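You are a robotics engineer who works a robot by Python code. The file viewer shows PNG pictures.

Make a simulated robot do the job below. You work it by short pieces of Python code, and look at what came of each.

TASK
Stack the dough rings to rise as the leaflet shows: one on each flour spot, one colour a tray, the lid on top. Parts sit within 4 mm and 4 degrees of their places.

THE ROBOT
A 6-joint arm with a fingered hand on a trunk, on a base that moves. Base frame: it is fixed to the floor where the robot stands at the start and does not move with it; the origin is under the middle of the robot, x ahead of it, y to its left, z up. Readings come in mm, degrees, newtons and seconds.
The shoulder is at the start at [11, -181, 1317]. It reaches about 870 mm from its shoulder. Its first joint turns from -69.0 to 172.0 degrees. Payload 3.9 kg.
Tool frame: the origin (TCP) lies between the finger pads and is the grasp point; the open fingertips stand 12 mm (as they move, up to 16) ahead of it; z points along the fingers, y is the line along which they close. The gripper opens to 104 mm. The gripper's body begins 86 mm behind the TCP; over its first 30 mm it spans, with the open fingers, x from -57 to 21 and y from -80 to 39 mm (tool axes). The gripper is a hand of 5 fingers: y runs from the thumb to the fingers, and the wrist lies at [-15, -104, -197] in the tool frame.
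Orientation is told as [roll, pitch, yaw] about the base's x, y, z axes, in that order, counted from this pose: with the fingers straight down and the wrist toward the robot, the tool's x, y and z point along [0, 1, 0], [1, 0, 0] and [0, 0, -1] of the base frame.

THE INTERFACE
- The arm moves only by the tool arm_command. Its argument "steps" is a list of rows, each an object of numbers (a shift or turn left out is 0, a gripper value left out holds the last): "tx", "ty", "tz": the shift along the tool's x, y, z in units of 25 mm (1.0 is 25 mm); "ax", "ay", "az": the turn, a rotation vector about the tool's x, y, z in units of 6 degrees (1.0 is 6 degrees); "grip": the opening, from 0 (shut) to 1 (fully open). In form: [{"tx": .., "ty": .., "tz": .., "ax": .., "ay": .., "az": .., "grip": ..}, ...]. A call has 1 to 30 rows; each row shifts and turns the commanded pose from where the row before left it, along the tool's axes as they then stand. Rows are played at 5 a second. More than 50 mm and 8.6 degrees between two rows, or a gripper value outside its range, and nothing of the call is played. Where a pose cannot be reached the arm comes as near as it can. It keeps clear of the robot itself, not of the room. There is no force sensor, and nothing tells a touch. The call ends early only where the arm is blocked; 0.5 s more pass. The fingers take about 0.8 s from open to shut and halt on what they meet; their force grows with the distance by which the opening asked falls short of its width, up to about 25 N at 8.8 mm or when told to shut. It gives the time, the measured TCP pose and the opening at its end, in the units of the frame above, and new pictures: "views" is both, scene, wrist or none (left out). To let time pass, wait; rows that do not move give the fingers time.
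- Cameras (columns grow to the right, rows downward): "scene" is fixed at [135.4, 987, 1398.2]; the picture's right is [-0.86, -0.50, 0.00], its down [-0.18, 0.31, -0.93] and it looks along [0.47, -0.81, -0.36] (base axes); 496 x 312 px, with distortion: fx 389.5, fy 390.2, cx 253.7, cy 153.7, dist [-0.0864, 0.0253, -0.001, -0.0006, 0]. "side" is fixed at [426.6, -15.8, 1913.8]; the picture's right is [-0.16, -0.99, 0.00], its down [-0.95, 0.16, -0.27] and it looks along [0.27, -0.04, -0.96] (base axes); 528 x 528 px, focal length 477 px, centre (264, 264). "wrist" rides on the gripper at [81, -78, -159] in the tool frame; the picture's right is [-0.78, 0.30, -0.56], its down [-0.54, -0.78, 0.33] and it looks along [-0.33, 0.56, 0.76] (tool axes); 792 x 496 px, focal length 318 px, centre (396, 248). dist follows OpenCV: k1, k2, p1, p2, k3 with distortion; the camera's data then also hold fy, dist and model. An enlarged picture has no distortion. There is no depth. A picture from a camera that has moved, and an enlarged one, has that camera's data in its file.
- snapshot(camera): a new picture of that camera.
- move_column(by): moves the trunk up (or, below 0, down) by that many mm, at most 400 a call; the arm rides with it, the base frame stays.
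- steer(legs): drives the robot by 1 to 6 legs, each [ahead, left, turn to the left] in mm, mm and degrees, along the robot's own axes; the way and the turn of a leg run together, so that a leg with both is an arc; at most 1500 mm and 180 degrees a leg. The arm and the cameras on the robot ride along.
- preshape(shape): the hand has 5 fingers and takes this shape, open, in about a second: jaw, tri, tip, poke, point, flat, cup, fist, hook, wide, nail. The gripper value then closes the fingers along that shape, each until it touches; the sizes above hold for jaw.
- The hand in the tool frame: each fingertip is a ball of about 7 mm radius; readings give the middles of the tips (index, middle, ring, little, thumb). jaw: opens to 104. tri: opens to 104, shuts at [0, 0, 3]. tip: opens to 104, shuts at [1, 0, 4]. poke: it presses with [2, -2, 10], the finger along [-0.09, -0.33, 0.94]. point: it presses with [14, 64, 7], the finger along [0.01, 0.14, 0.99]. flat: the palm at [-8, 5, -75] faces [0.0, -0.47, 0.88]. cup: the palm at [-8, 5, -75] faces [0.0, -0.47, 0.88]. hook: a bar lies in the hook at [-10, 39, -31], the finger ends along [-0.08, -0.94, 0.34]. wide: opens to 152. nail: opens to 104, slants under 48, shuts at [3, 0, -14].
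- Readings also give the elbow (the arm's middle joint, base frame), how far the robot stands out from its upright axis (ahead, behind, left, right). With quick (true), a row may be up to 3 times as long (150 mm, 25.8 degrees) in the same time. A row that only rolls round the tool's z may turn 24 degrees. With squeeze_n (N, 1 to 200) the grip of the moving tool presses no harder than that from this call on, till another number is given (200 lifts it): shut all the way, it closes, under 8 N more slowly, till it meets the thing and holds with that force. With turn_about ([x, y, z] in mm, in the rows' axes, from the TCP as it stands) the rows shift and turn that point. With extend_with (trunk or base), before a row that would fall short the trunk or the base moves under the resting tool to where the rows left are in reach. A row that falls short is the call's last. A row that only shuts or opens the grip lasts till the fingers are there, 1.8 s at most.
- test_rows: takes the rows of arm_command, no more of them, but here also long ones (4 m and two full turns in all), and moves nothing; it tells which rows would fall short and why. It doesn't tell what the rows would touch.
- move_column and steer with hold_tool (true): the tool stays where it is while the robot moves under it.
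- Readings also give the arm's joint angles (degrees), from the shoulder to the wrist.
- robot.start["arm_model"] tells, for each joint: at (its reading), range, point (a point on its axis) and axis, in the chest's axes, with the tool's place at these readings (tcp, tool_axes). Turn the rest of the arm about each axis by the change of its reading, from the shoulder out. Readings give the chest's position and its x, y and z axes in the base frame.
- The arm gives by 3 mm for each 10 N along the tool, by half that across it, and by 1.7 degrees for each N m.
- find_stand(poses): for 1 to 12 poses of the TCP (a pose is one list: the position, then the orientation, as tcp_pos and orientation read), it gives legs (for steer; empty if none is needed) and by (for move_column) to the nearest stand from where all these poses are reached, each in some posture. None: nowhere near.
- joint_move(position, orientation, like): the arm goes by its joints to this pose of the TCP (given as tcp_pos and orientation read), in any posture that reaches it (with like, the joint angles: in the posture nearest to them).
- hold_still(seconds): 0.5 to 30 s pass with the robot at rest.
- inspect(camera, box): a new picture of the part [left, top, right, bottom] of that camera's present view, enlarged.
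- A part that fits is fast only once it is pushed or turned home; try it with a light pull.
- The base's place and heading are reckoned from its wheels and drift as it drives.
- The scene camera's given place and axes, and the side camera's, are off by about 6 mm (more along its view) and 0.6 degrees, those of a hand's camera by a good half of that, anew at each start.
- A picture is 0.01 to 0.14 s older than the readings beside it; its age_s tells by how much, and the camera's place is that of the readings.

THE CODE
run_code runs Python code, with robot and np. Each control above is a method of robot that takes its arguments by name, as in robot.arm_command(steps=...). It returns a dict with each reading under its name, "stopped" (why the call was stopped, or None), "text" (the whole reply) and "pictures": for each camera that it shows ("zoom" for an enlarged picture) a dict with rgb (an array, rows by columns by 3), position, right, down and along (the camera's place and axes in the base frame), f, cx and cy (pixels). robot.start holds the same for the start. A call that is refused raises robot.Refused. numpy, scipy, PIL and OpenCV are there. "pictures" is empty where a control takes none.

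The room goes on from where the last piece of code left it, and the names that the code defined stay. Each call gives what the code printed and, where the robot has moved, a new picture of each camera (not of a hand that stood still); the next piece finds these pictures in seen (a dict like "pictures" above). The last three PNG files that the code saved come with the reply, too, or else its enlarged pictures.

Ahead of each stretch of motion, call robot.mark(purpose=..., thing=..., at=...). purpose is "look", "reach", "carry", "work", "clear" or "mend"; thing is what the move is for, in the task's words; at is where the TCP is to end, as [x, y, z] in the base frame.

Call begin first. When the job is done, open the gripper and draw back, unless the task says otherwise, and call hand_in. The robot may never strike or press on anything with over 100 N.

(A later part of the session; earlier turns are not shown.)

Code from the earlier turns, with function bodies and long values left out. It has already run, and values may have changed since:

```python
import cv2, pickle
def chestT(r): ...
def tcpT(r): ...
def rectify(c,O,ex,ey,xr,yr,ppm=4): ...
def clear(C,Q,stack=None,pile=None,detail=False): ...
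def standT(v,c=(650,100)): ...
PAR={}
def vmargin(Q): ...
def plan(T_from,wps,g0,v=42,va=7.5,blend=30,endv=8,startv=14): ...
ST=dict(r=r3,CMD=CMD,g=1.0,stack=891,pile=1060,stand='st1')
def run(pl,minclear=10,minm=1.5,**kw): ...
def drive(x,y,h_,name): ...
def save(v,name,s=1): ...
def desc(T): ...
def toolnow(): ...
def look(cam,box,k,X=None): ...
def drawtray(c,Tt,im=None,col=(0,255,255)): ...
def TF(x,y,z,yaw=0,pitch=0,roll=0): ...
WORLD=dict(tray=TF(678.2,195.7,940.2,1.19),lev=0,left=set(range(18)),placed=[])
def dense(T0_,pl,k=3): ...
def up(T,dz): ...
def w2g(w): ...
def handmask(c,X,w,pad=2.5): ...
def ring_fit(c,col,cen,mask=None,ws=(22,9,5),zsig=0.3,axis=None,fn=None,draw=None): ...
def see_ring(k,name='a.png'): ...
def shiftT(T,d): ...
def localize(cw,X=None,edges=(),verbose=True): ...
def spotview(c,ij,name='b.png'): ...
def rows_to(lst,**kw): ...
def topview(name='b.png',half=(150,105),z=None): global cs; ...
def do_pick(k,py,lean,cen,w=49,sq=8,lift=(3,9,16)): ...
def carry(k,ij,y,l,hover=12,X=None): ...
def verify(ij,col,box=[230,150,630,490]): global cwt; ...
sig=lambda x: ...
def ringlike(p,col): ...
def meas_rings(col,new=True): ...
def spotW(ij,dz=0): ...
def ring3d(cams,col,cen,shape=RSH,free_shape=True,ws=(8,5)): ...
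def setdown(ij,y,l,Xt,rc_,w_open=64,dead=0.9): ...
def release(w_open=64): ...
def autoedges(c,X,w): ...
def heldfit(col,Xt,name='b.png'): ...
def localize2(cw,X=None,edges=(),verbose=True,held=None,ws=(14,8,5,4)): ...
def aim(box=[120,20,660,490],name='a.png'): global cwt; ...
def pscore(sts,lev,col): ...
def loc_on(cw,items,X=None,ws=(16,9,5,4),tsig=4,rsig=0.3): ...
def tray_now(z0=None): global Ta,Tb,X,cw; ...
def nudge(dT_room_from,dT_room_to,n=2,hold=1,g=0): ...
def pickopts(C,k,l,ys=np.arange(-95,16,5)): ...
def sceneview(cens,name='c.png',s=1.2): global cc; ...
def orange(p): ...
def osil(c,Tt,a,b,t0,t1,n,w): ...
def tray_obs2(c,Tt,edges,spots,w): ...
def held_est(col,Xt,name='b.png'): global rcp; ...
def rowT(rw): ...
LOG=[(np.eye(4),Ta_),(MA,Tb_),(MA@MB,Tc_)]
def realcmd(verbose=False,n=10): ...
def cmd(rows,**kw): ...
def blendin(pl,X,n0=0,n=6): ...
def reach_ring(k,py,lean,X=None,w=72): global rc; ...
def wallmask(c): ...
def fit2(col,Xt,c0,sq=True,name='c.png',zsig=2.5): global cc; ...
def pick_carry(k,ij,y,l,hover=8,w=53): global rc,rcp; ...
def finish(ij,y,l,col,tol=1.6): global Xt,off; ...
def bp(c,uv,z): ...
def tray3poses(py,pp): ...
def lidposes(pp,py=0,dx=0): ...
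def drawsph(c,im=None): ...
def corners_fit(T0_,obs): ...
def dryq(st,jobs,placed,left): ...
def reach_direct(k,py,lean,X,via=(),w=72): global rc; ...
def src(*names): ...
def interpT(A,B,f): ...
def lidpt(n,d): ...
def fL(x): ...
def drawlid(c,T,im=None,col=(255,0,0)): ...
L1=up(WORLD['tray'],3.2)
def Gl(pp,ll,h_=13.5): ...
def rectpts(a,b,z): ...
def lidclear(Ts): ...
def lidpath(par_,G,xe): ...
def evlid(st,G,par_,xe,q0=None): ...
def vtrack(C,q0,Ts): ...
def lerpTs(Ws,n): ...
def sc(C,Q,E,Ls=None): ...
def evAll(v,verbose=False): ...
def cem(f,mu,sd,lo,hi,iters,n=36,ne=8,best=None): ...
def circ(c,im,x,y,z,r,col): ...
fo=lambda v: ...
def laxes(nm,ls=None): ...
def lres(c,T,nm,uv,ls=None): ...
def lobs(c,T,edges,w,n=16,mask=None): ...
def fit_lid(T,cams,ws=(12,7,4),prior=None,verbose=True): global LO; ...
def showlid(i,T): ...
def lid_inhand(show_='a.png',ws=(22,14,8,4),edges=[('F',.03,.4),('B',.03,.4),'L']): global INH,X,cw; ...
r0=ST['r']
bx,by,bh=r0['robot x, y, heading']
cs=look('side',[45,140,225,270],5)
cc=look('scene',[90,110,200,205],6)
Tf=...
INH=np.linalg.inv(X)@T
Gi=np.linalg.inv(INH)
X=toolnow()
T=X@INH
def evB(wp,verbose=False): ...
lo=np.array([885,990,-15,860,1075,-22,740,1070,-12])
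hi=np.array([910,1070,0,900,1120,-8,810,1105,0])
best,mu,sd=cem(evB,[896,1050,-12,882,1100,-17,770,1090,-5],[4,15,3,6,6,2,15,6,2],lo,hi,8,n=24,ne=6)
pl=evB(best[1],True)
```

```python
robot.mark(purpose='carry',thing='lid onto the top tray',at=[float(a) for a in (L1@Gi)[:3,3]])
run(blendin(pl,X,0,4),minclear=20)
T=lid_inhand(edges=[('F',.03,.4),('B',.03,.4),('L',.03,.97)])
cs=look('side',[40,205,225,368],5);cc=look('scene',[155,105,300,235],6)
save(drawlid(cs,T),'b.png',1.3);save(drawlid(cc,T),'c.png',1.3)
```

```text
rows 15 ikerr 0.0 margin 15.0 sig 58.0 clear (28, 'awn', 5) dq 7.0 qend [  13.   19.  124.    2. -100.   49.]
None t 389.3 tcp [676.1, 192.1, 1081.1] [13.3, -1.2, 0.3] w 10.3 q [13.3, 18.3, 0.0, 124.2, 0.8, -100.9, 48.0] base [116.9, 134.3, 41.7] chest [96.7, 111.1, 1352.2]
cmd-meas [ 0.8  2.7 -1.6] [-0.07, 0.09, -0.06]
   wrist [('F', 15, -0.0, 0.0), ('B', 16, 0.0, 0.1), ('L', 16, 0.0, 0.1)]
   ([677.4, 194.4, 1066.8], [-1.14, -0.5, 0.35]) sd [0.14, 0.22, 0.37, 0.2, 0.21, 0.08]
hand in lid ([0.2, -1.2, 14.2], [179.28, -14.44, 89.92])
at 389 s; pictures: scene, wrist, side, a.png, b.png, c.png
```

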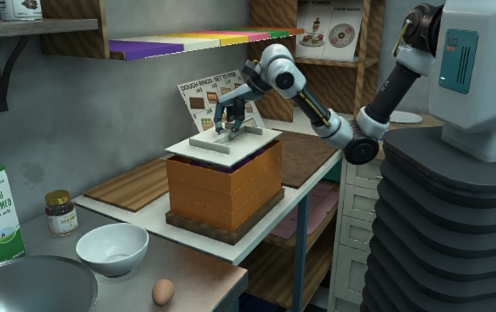

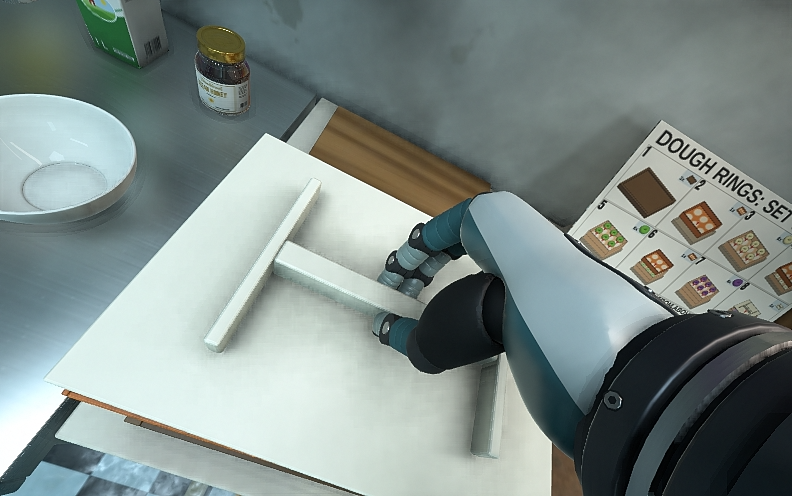

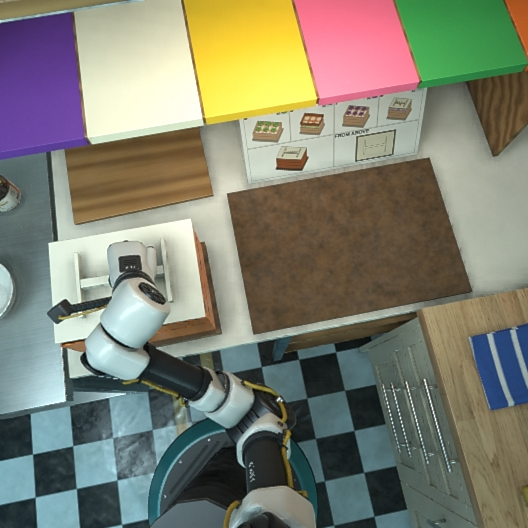

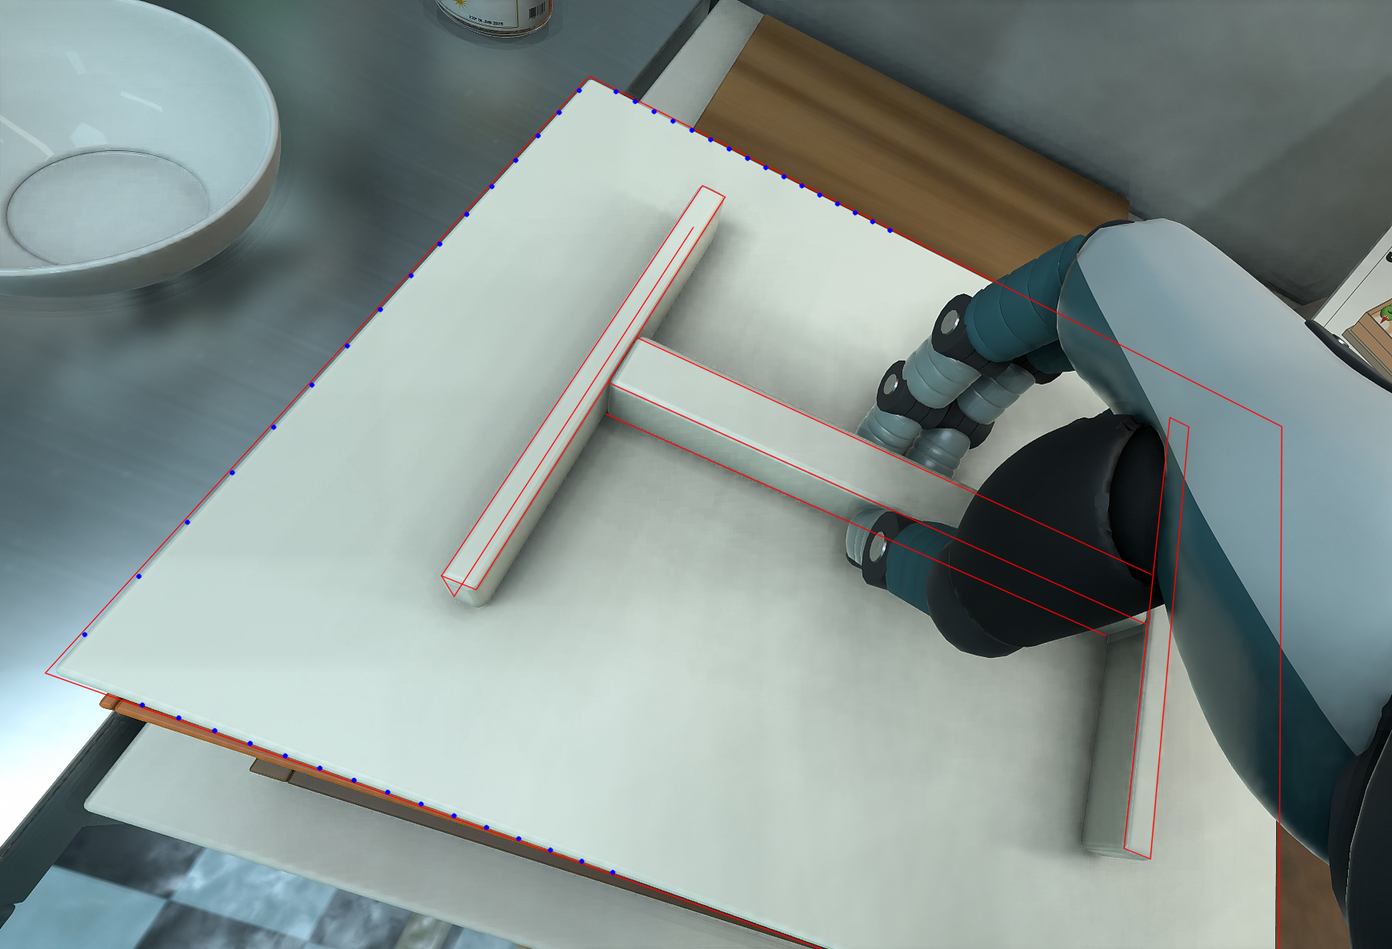

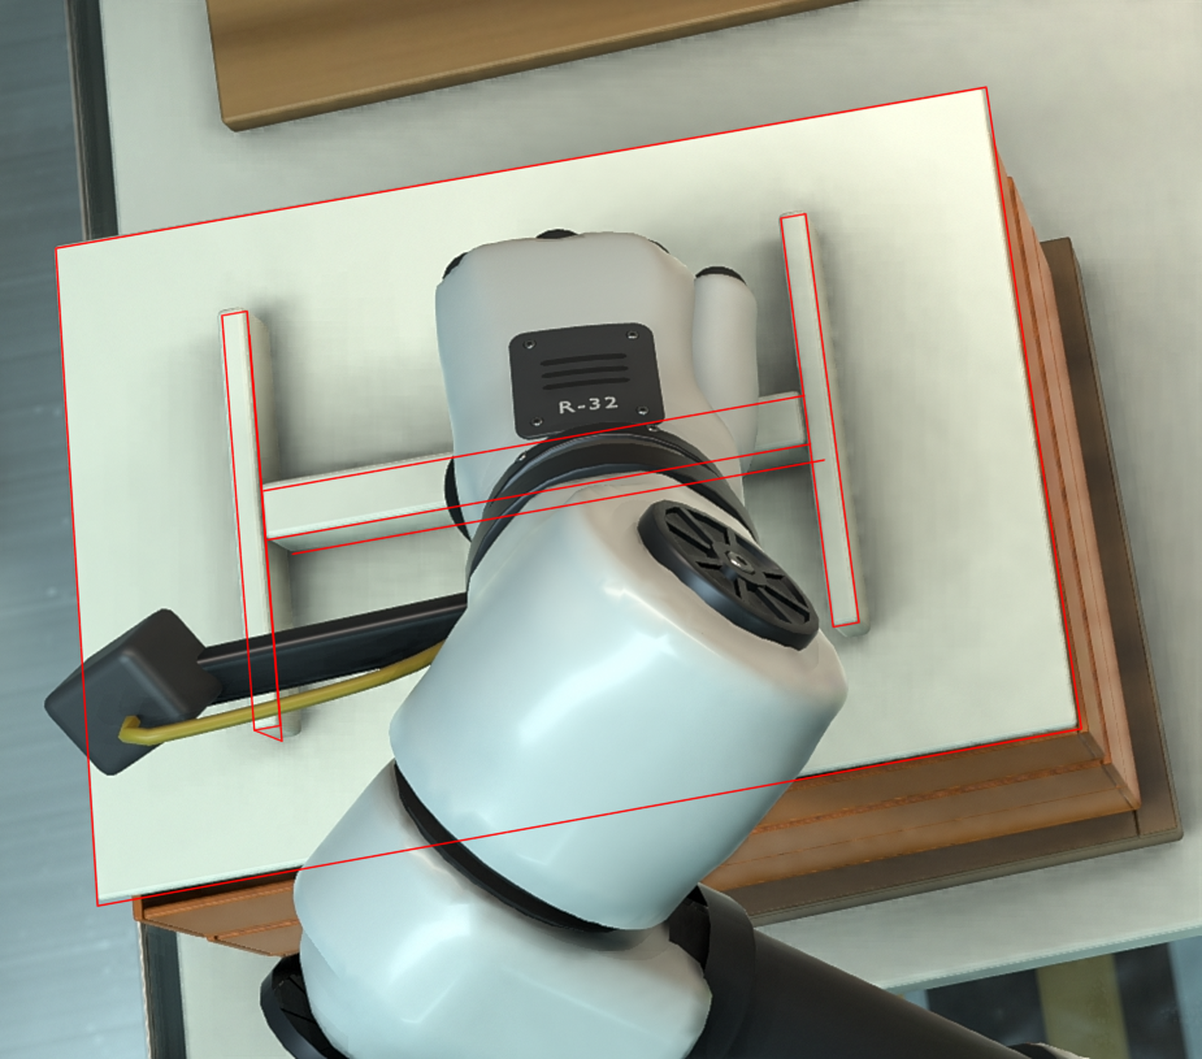

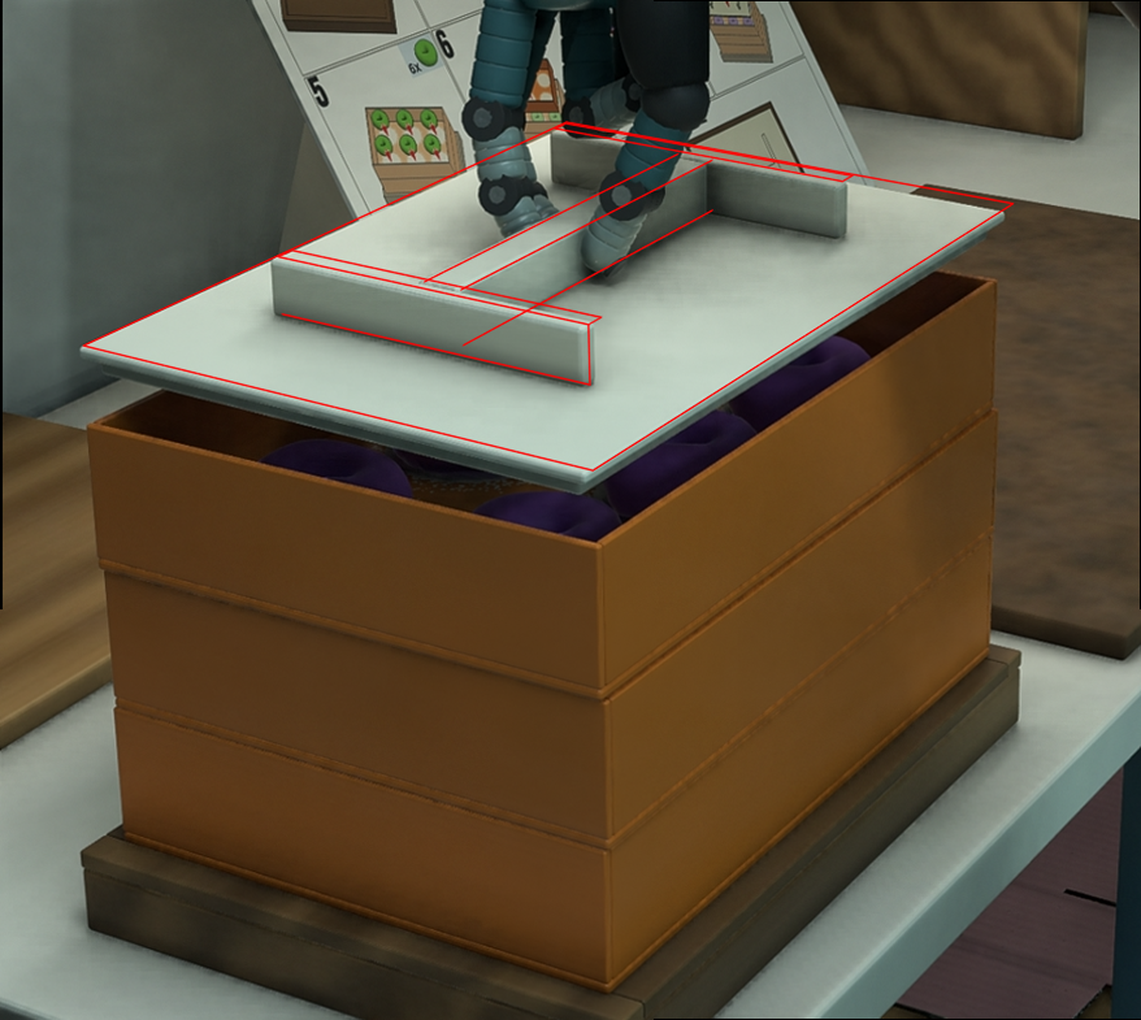

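```python
def lid_fixed(T,new=True,ws=(12,8,5,4),k=1.2):
    global cs,cc
    if new:cs=look('side',[40,205,225,368],5);cc=look('scene',[155,105,300,235],6)
    Tf=fit_lid(T,[(cc,[('B',.02,.33),('R',.02,.3),'L','F']),(cs,['B',('L',.45,.97),'R',('F',.02,.17),('F',.78,.98)])],ws=ws)
    save(showlid(0,Tf),'b.png',k);save(showlid(1,Tf),'c.png',k)
    print('lid in tray',desc(np.linalg.inv(WORLD['tray'])@Tf));return Tf
Tf=lid_fixed(shiftT(T,[1.5,0,-1]),False)
```

```text
scene [('B', 16, -0.2, 0.2), ('R', 16, 0.0, 0.1), ('L', 16, -0.9, 1.0), ('F', 11, 0.9, 0.9)]
   side [('B', 15, -0.2, 0.4), ('L', 16, -0.4, 0.4), ('R', 16, -1.0, 1.1), ('F', 15, -0.2, 0.3), ('F', 16, -0.1, 0.1)]
   ([678.6, 195.3, 1065.5], [-0.54, -0.55, 0.46]) sd [0.07, 0.12, 0.08, 0.05, 0.07, 0.04]
lid in tray ([0.2, -1.4, 25.4], [-0.54, -0.55, -1.09])
at 389 s; pictures: b.png, c.png
```

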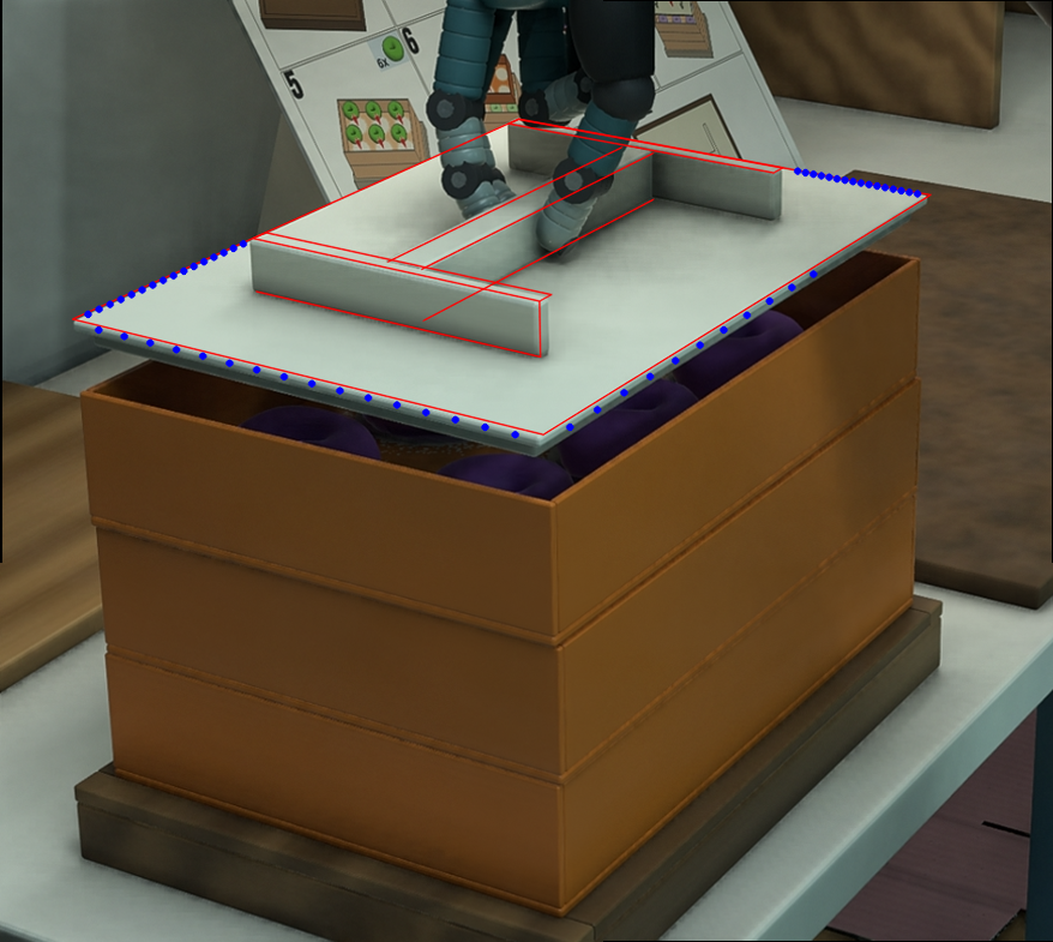

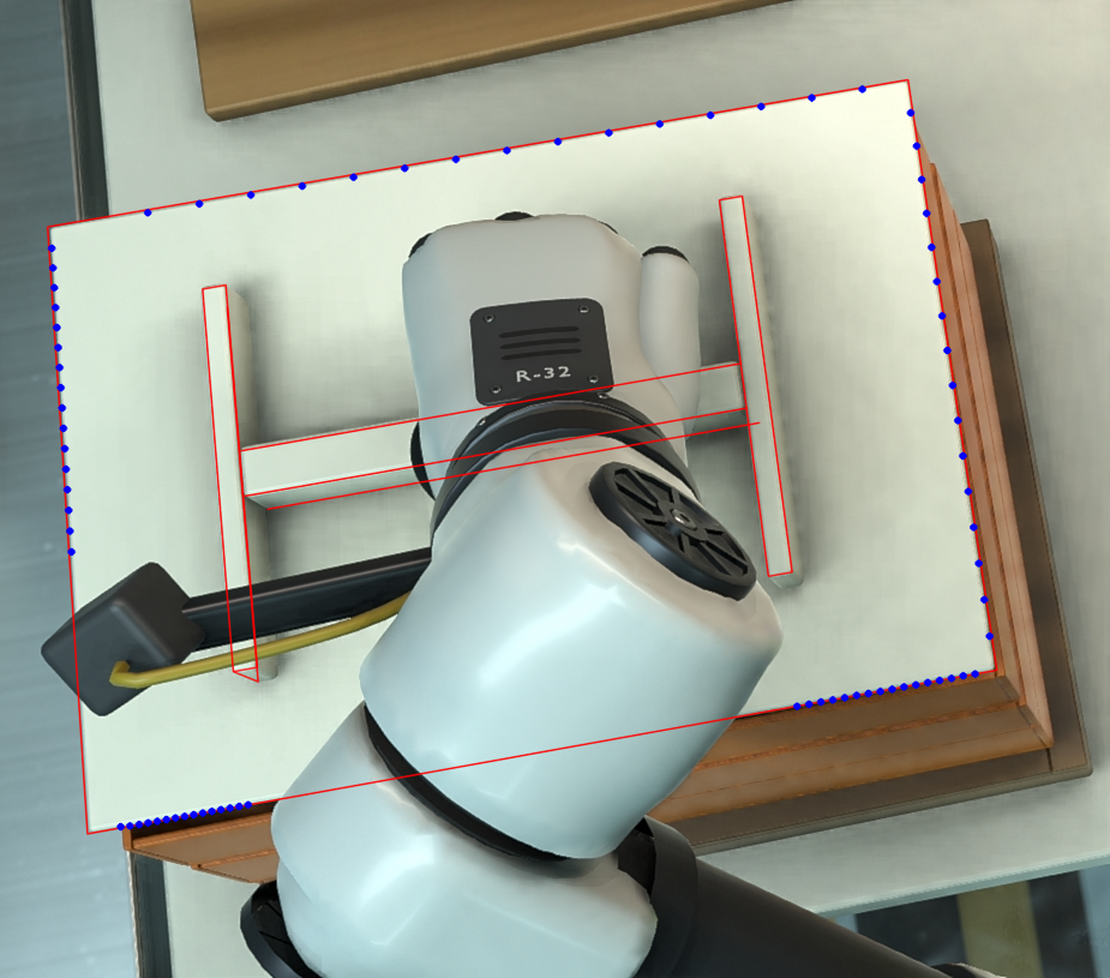

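```python
Tgt=WORLD['tray']@TF(0,-0.7,13.5)
nudge(Tf,Tgt,3,1,0)
Tf=lid_fixed(WORLD['tray']@TF(0,0,13))
O=(Tf@np.r_[0,130.2,0,1])[:3];r_=rectify(cc,O,Tf[:3,0],-Tf[:3,2],(-110,110),(-6,24),5)
O=(Tf@np.r_[-90.2,0,0,1])[:3];r2=rectify(cc,O,-Tf[:3,1],-Tf[:3,2],(-150,70),(-6,24),5)
im=(255*(np.vstack([r_,r2])/255.)**0.6).astype(np.uint8)
for k in range(0,30,2):
    for y0 in (0,150):cv2.line(im,(0,y0+k*5),(20 if k not in (6,16) else 60,y0+k*5),(255,0,0),1)
im2=drawtray(cc,WORLD['tray']);im2=cv2.resize(im2,None,fx=1100/im2.shape[1],fy=1100/im2.shape[1],interpolation=cv2.INTER_CUBIC)[:750]
save(np.vstack([im,im2[:,:1100]]),'a.png')
```

```text
rows 4 ikerr 0.0 margin 16.0 sig 58.0 clear (75, 'stack', 6) dq 2.0 qend [ 11.  20. 123.   4. -98.  49.]
None t 390.3 tcp [675.9, 196.3, 1068.6] [13.8, -0.8, 1.6] w 10.3 q [11.6, 19.2, 0.0, 123.7, 2.9, -98.5, 48.4] base [116.9, 134.3, 41.7] chest [96.7, 111.4, 1352.2]
cmd-meas [ 0.9 -0.9 -1. ] [0.03, 0.13, 0.19]
   scene [('B', 16, -0.1, 0.1), ('R', 16, 0.1, 0.1), ('L', 16, -0.8, 0.9), ('F', 13, 0.8, 0.9)]
   side [('B', 15, -0.3, 0.4), ('L', 16, -0.2, 0.3), ('R', 16, -0.5, 0.6), ('F', 16, -0.3, 0.3), ('F', 16, -0.2, 0.2)]
   ([678.1, 197.6, 1054.2], [-0.2, -0.03, 1.82]) sd [0.07, 0.09, 0.08, 0.05, 0.06, 0.04]
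lid in tray ([-0.3, 0.9, 14.1], [-0.2, -0.03, 0.27])
at 390 s; pictures: scene, wrist, side, b.png, c.png, a.png
```

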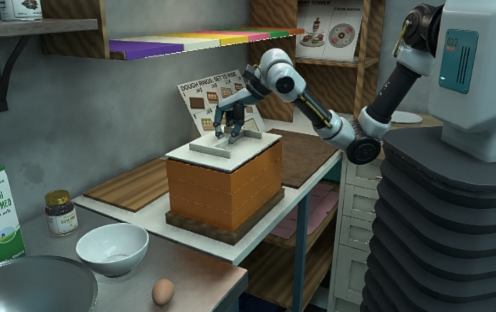

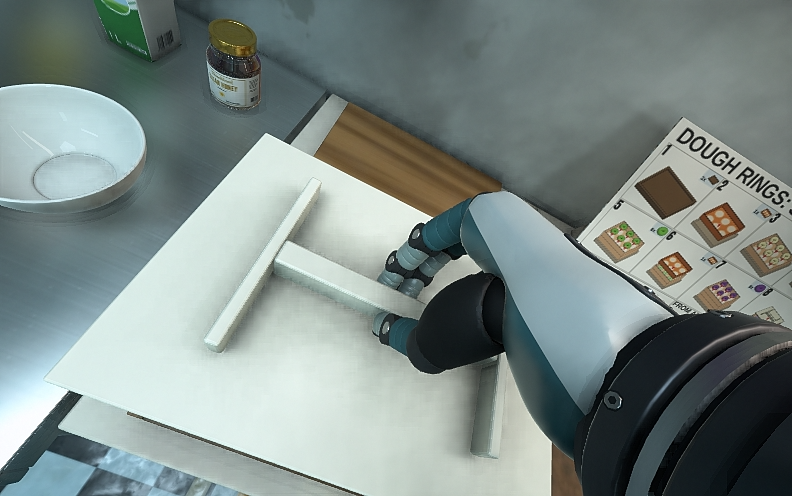

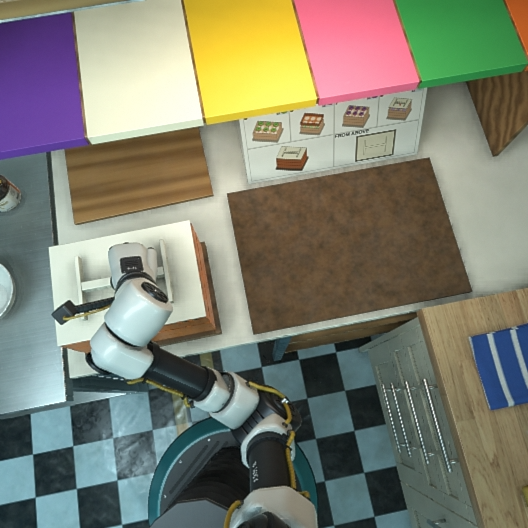

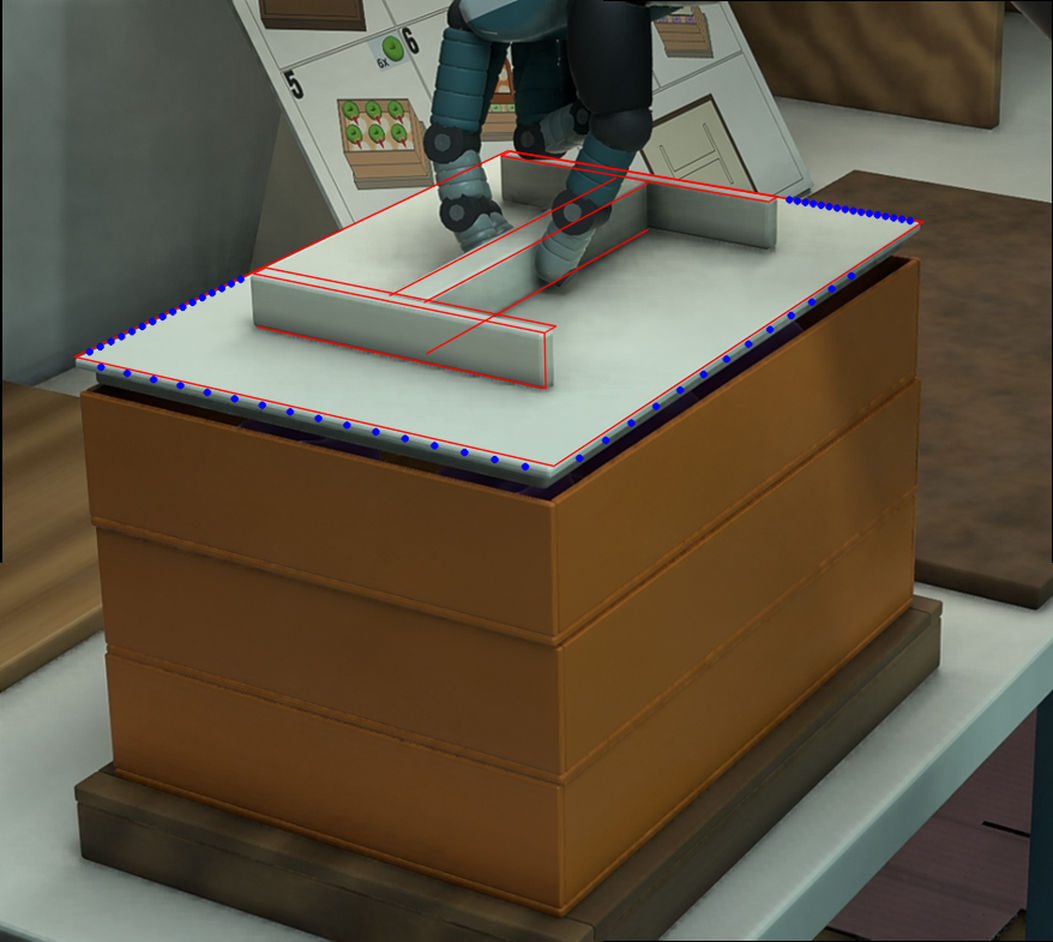

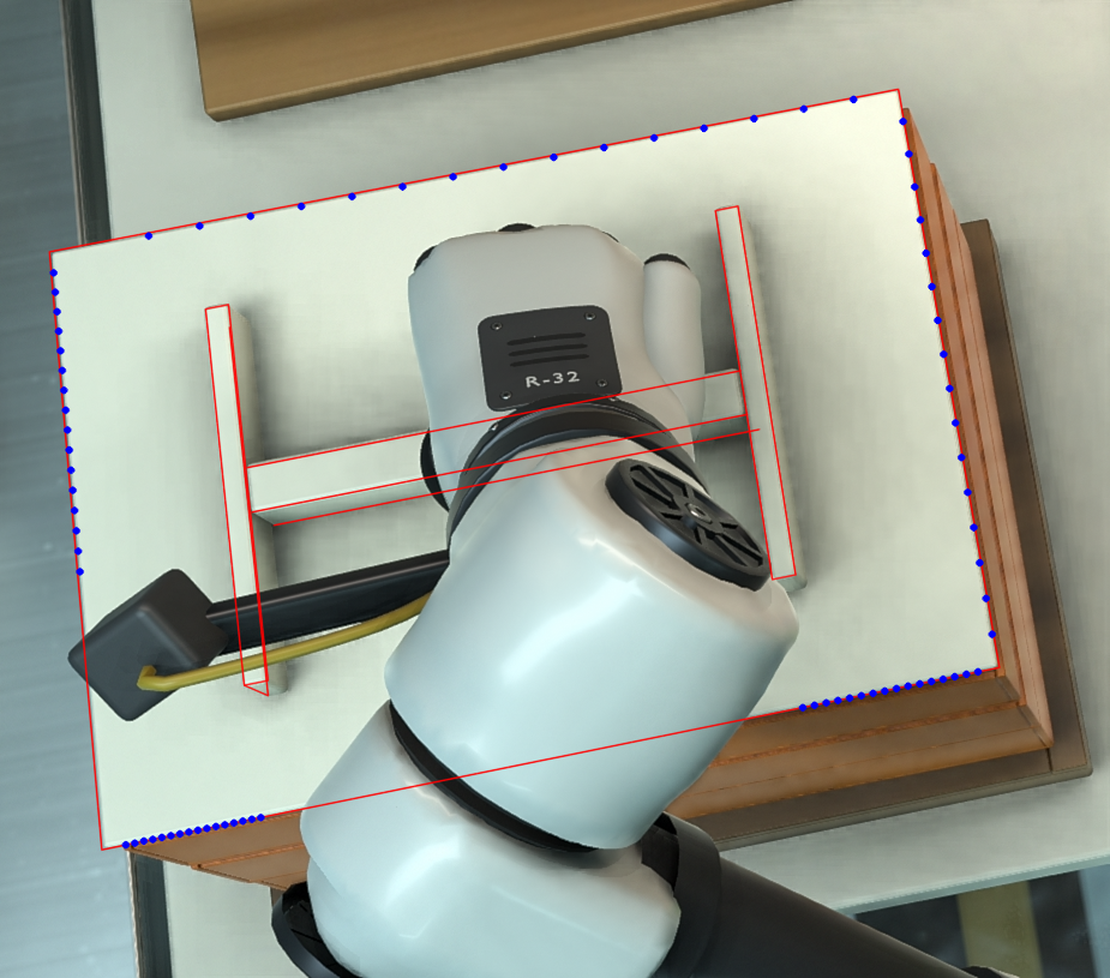

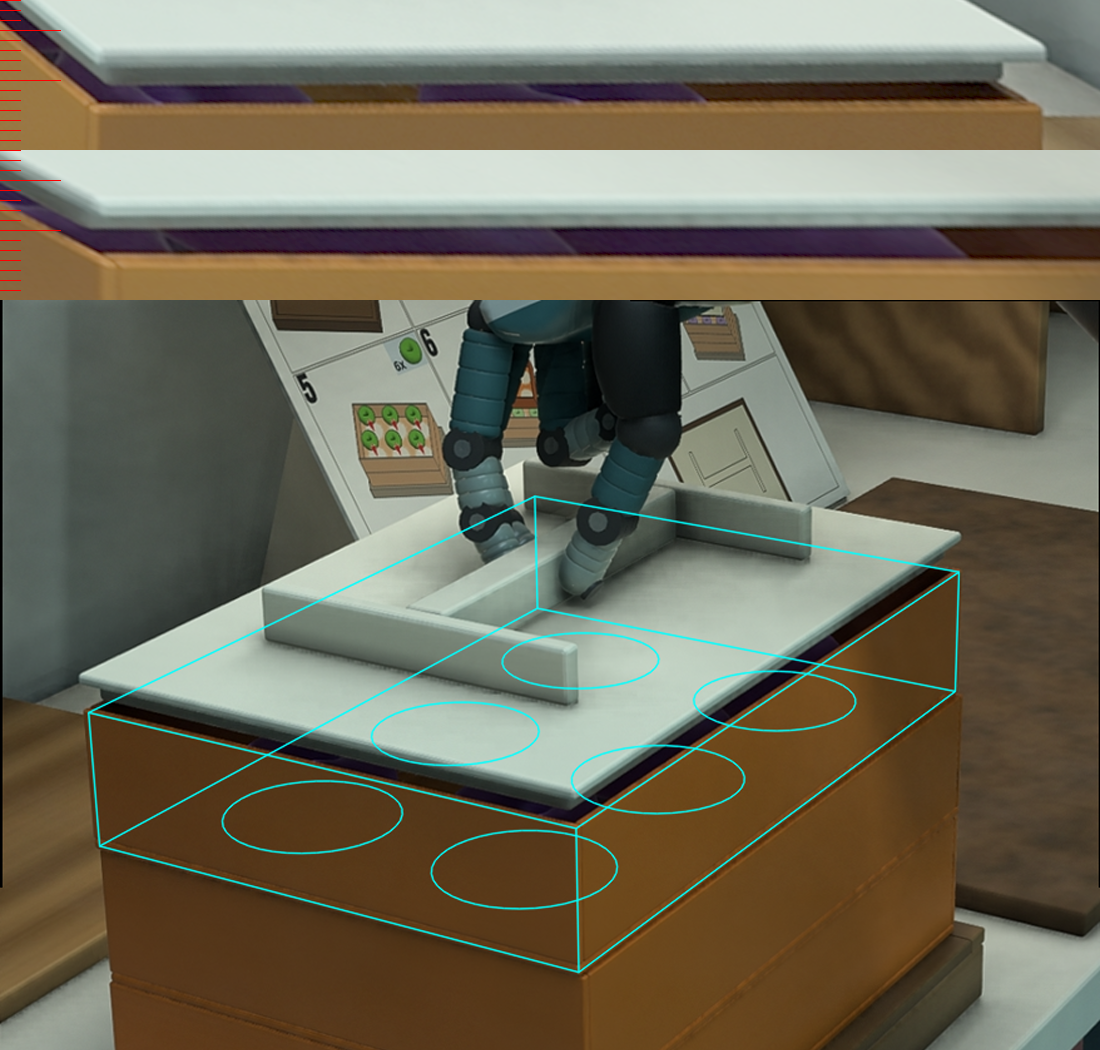

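```python
S=standT(PAR[ST['stand']]);A_=ST['CMD'].copy()
def cmd_for(Tto): return np.linalg.inv(S)@Tto@np.linalg.inv(Tf)@S@A_
pl=[(cmd_for(WORLD['tray']@TF(0,0.2,z,0.05)),0) for z in (12.3,10.5,7,3.5,2.2,2.2)]
robot.mark(purpose='carry',thing='lid onto the top tray',at=[float(a) for a in (S@pl[-1][0])[:3,3]])
run(pl)
Tf=lid_fixed(WORLD['tray']@TF(0,0,3.5))
```

```text
rows 6 ikerr 0.0 margin 18.0 sig 59.0 clear (63, 'stack', 6) dq 2.0 qend [ 10.  20. 122.   3. -95.  50.]
None t 391.5 tcp [677.0, 194.5, 1058.4] [13.9, -0.7, 1.2] w 10.3 q [10.4, 18.9, 0.0, 122.9, 2.2, -96.6, 48.9] base [116.9, 134.3, 41.7] chest [96.4, 111.0, 1352.2]
cmd-meas [ 0.1  0.2 -2.7] [0.01, 0.24, 0.0]
   scene [('B', 16, -0.2, 0.2), ('R', 16, 0.1, 0.2), ('L', 16, -1.0, 1.1), ('F', 16, 1.1, 1.2)]
   side [('B', 16, -0.1, 0.3), ('L', 16, -0.3, 0.3), ('R', 16, -0.8, 0.8), ('F', 16, -0.3, 0.3), ('F', 16, -0.2, 0.2)]
   ([678.8, 196.6, 1044.1], [0.32, 0.14, 1.43]) sd [0.07, 0.11, 0.09, 0.05, 0.07, 0.04]
lid in tray ([0.4, -0.1, 4.0], [0.32, 0.14, -0.12])
at 392 s; pictures: scene, wrist, side, b.png, c.png
```

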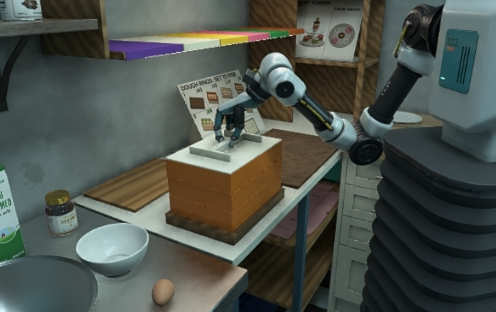

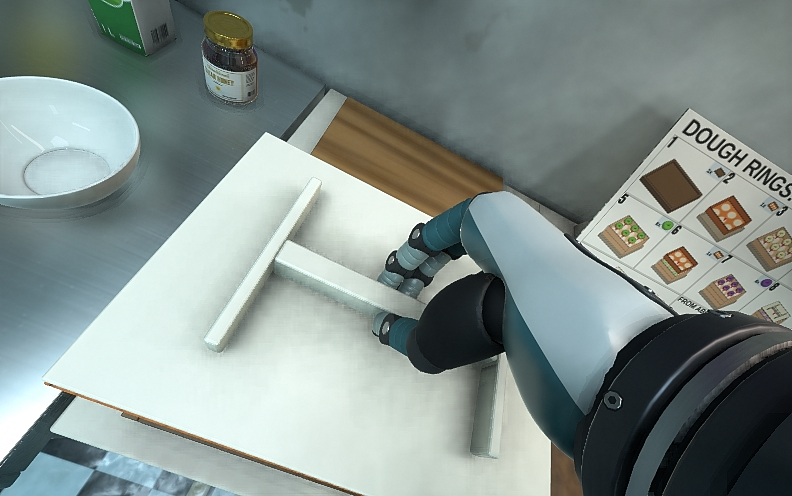

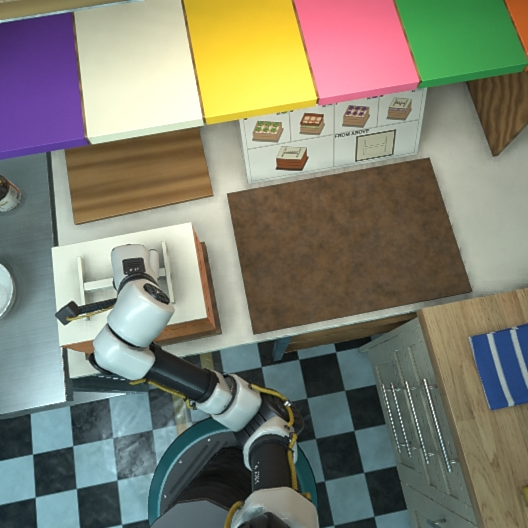

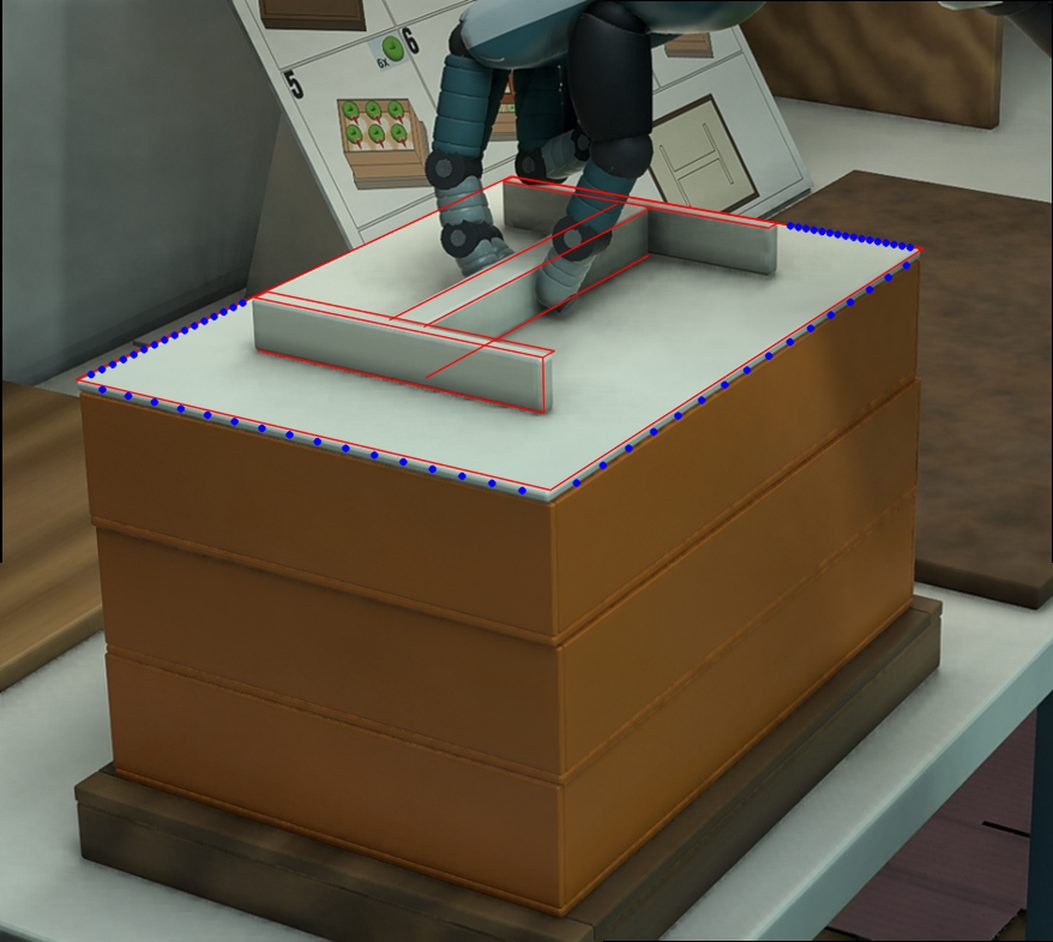

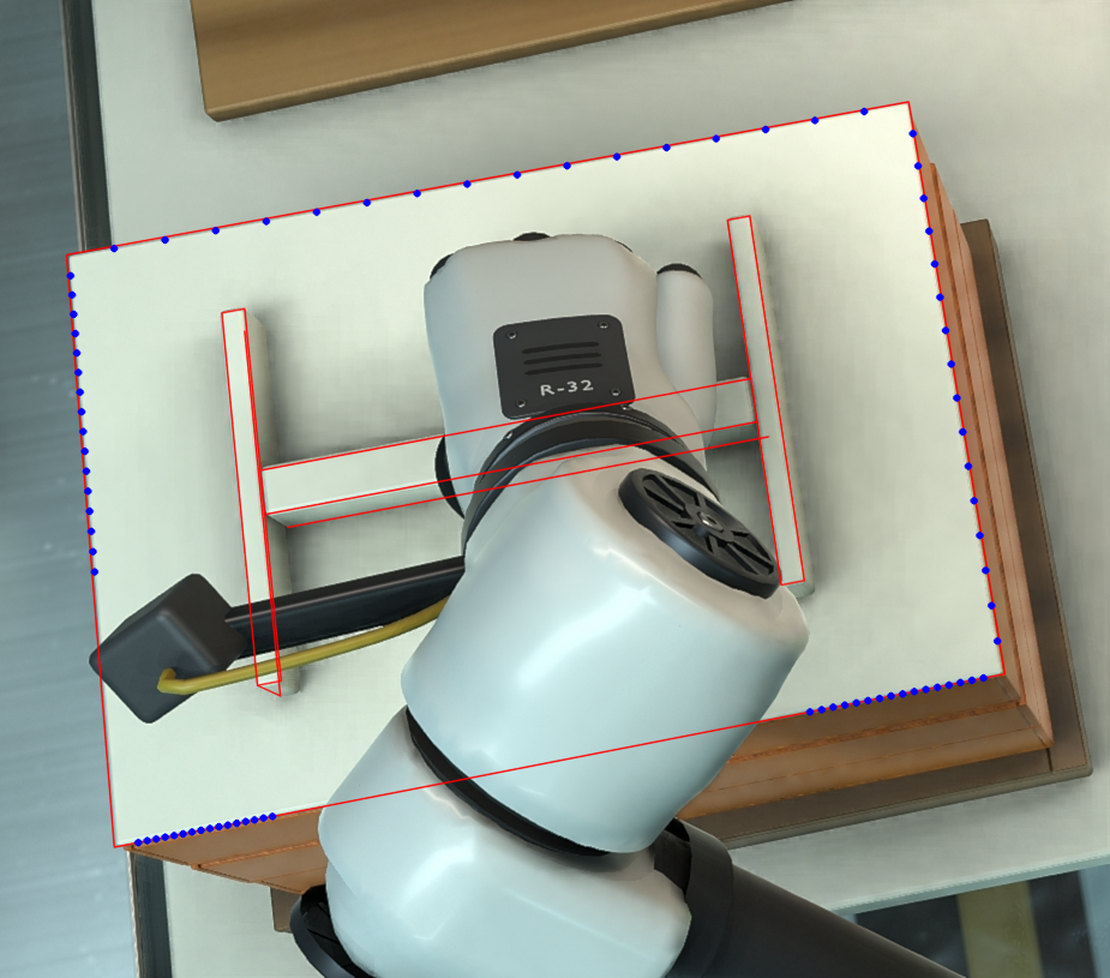

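```python
A_=ST['CMD'].copy()
robot.mark(purpose='clear',thing='lid',at=[float(a) for a in up(toolnow(),3)[:3,3]])
run([(A_,w2g(18)),(up(A_,2),w2g(34)),(up(A_,4),w2g(44))])
Tf=lid_fixed(WORLD['tray']@TF(0,0,3.5))
def faces(c,T):
    O=(T@np.r_[0,134.7,0,1])[:3];r_=rectify(c,O,T[:3,0],-T[:3,2],(-145,145),(-12,14),4)
    O=(T@np.r_[-94.7,0,0,1])[:3];r2=rectify(c,O,-T[:3,1],-T[:3,2],(-145,145),(-12,14),4)
    im=(255*(np.vstack([r_,r2])/255.)**0.7).astype(np.uint8);return cv2.resize(im,None,fx=1,fy=2.5,interpolation=cv2.INTER_CUBIC)
save(faces(cc,WORLD['tray']),'a.png')
```

```text
rows 3 ikerr 0.0 margin 19.0 sig 60.0 clear (63, 'stack', 6) dq 1.0 qend [ 10.  20. 123.   4. -96.  50.]
None t 393.0 tcp [676.8, 194.4, 1061.0] [13.9, -0.7, 1.1] w 44.2 q [10.7, 19.1, 0.0, 123.0, 2.4, -97.2, 48.9] base [116.9, 134.3, 41.7] chest [96.6, 111.1, 1352.2]
cmd-meas [ 0.3  0.3 -1.3] [0.03, 0.24, -0.1]
   scene [('B', 16, -0.2, 0.2), ('R', 16, 0.1, 0.2), ('L', 16, -1.0, 1.1), ('F', 16, 1.0, 1.1)]
   side [('B', 16, -0.2, 0.3), ('L', 16, -0.3, 0.3), ('R', 16, -0.7, 0.8), ('F', 16, -0.3, 0.3), ('F', 16, -0.2, 0.2)]
   ([678.2, 196.8, 1044.2], [0.32, 0.13, 1.47]) sd [0.07, 0.11, 0.09, 0.05, 0.07, 0.04]
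lid in tray ([-0.2, 0.1, 4.1], [0.32, 0.13, -0.08])
at 393 s; pictures: scene, wrist, side, b.png, c.png, a.png
```

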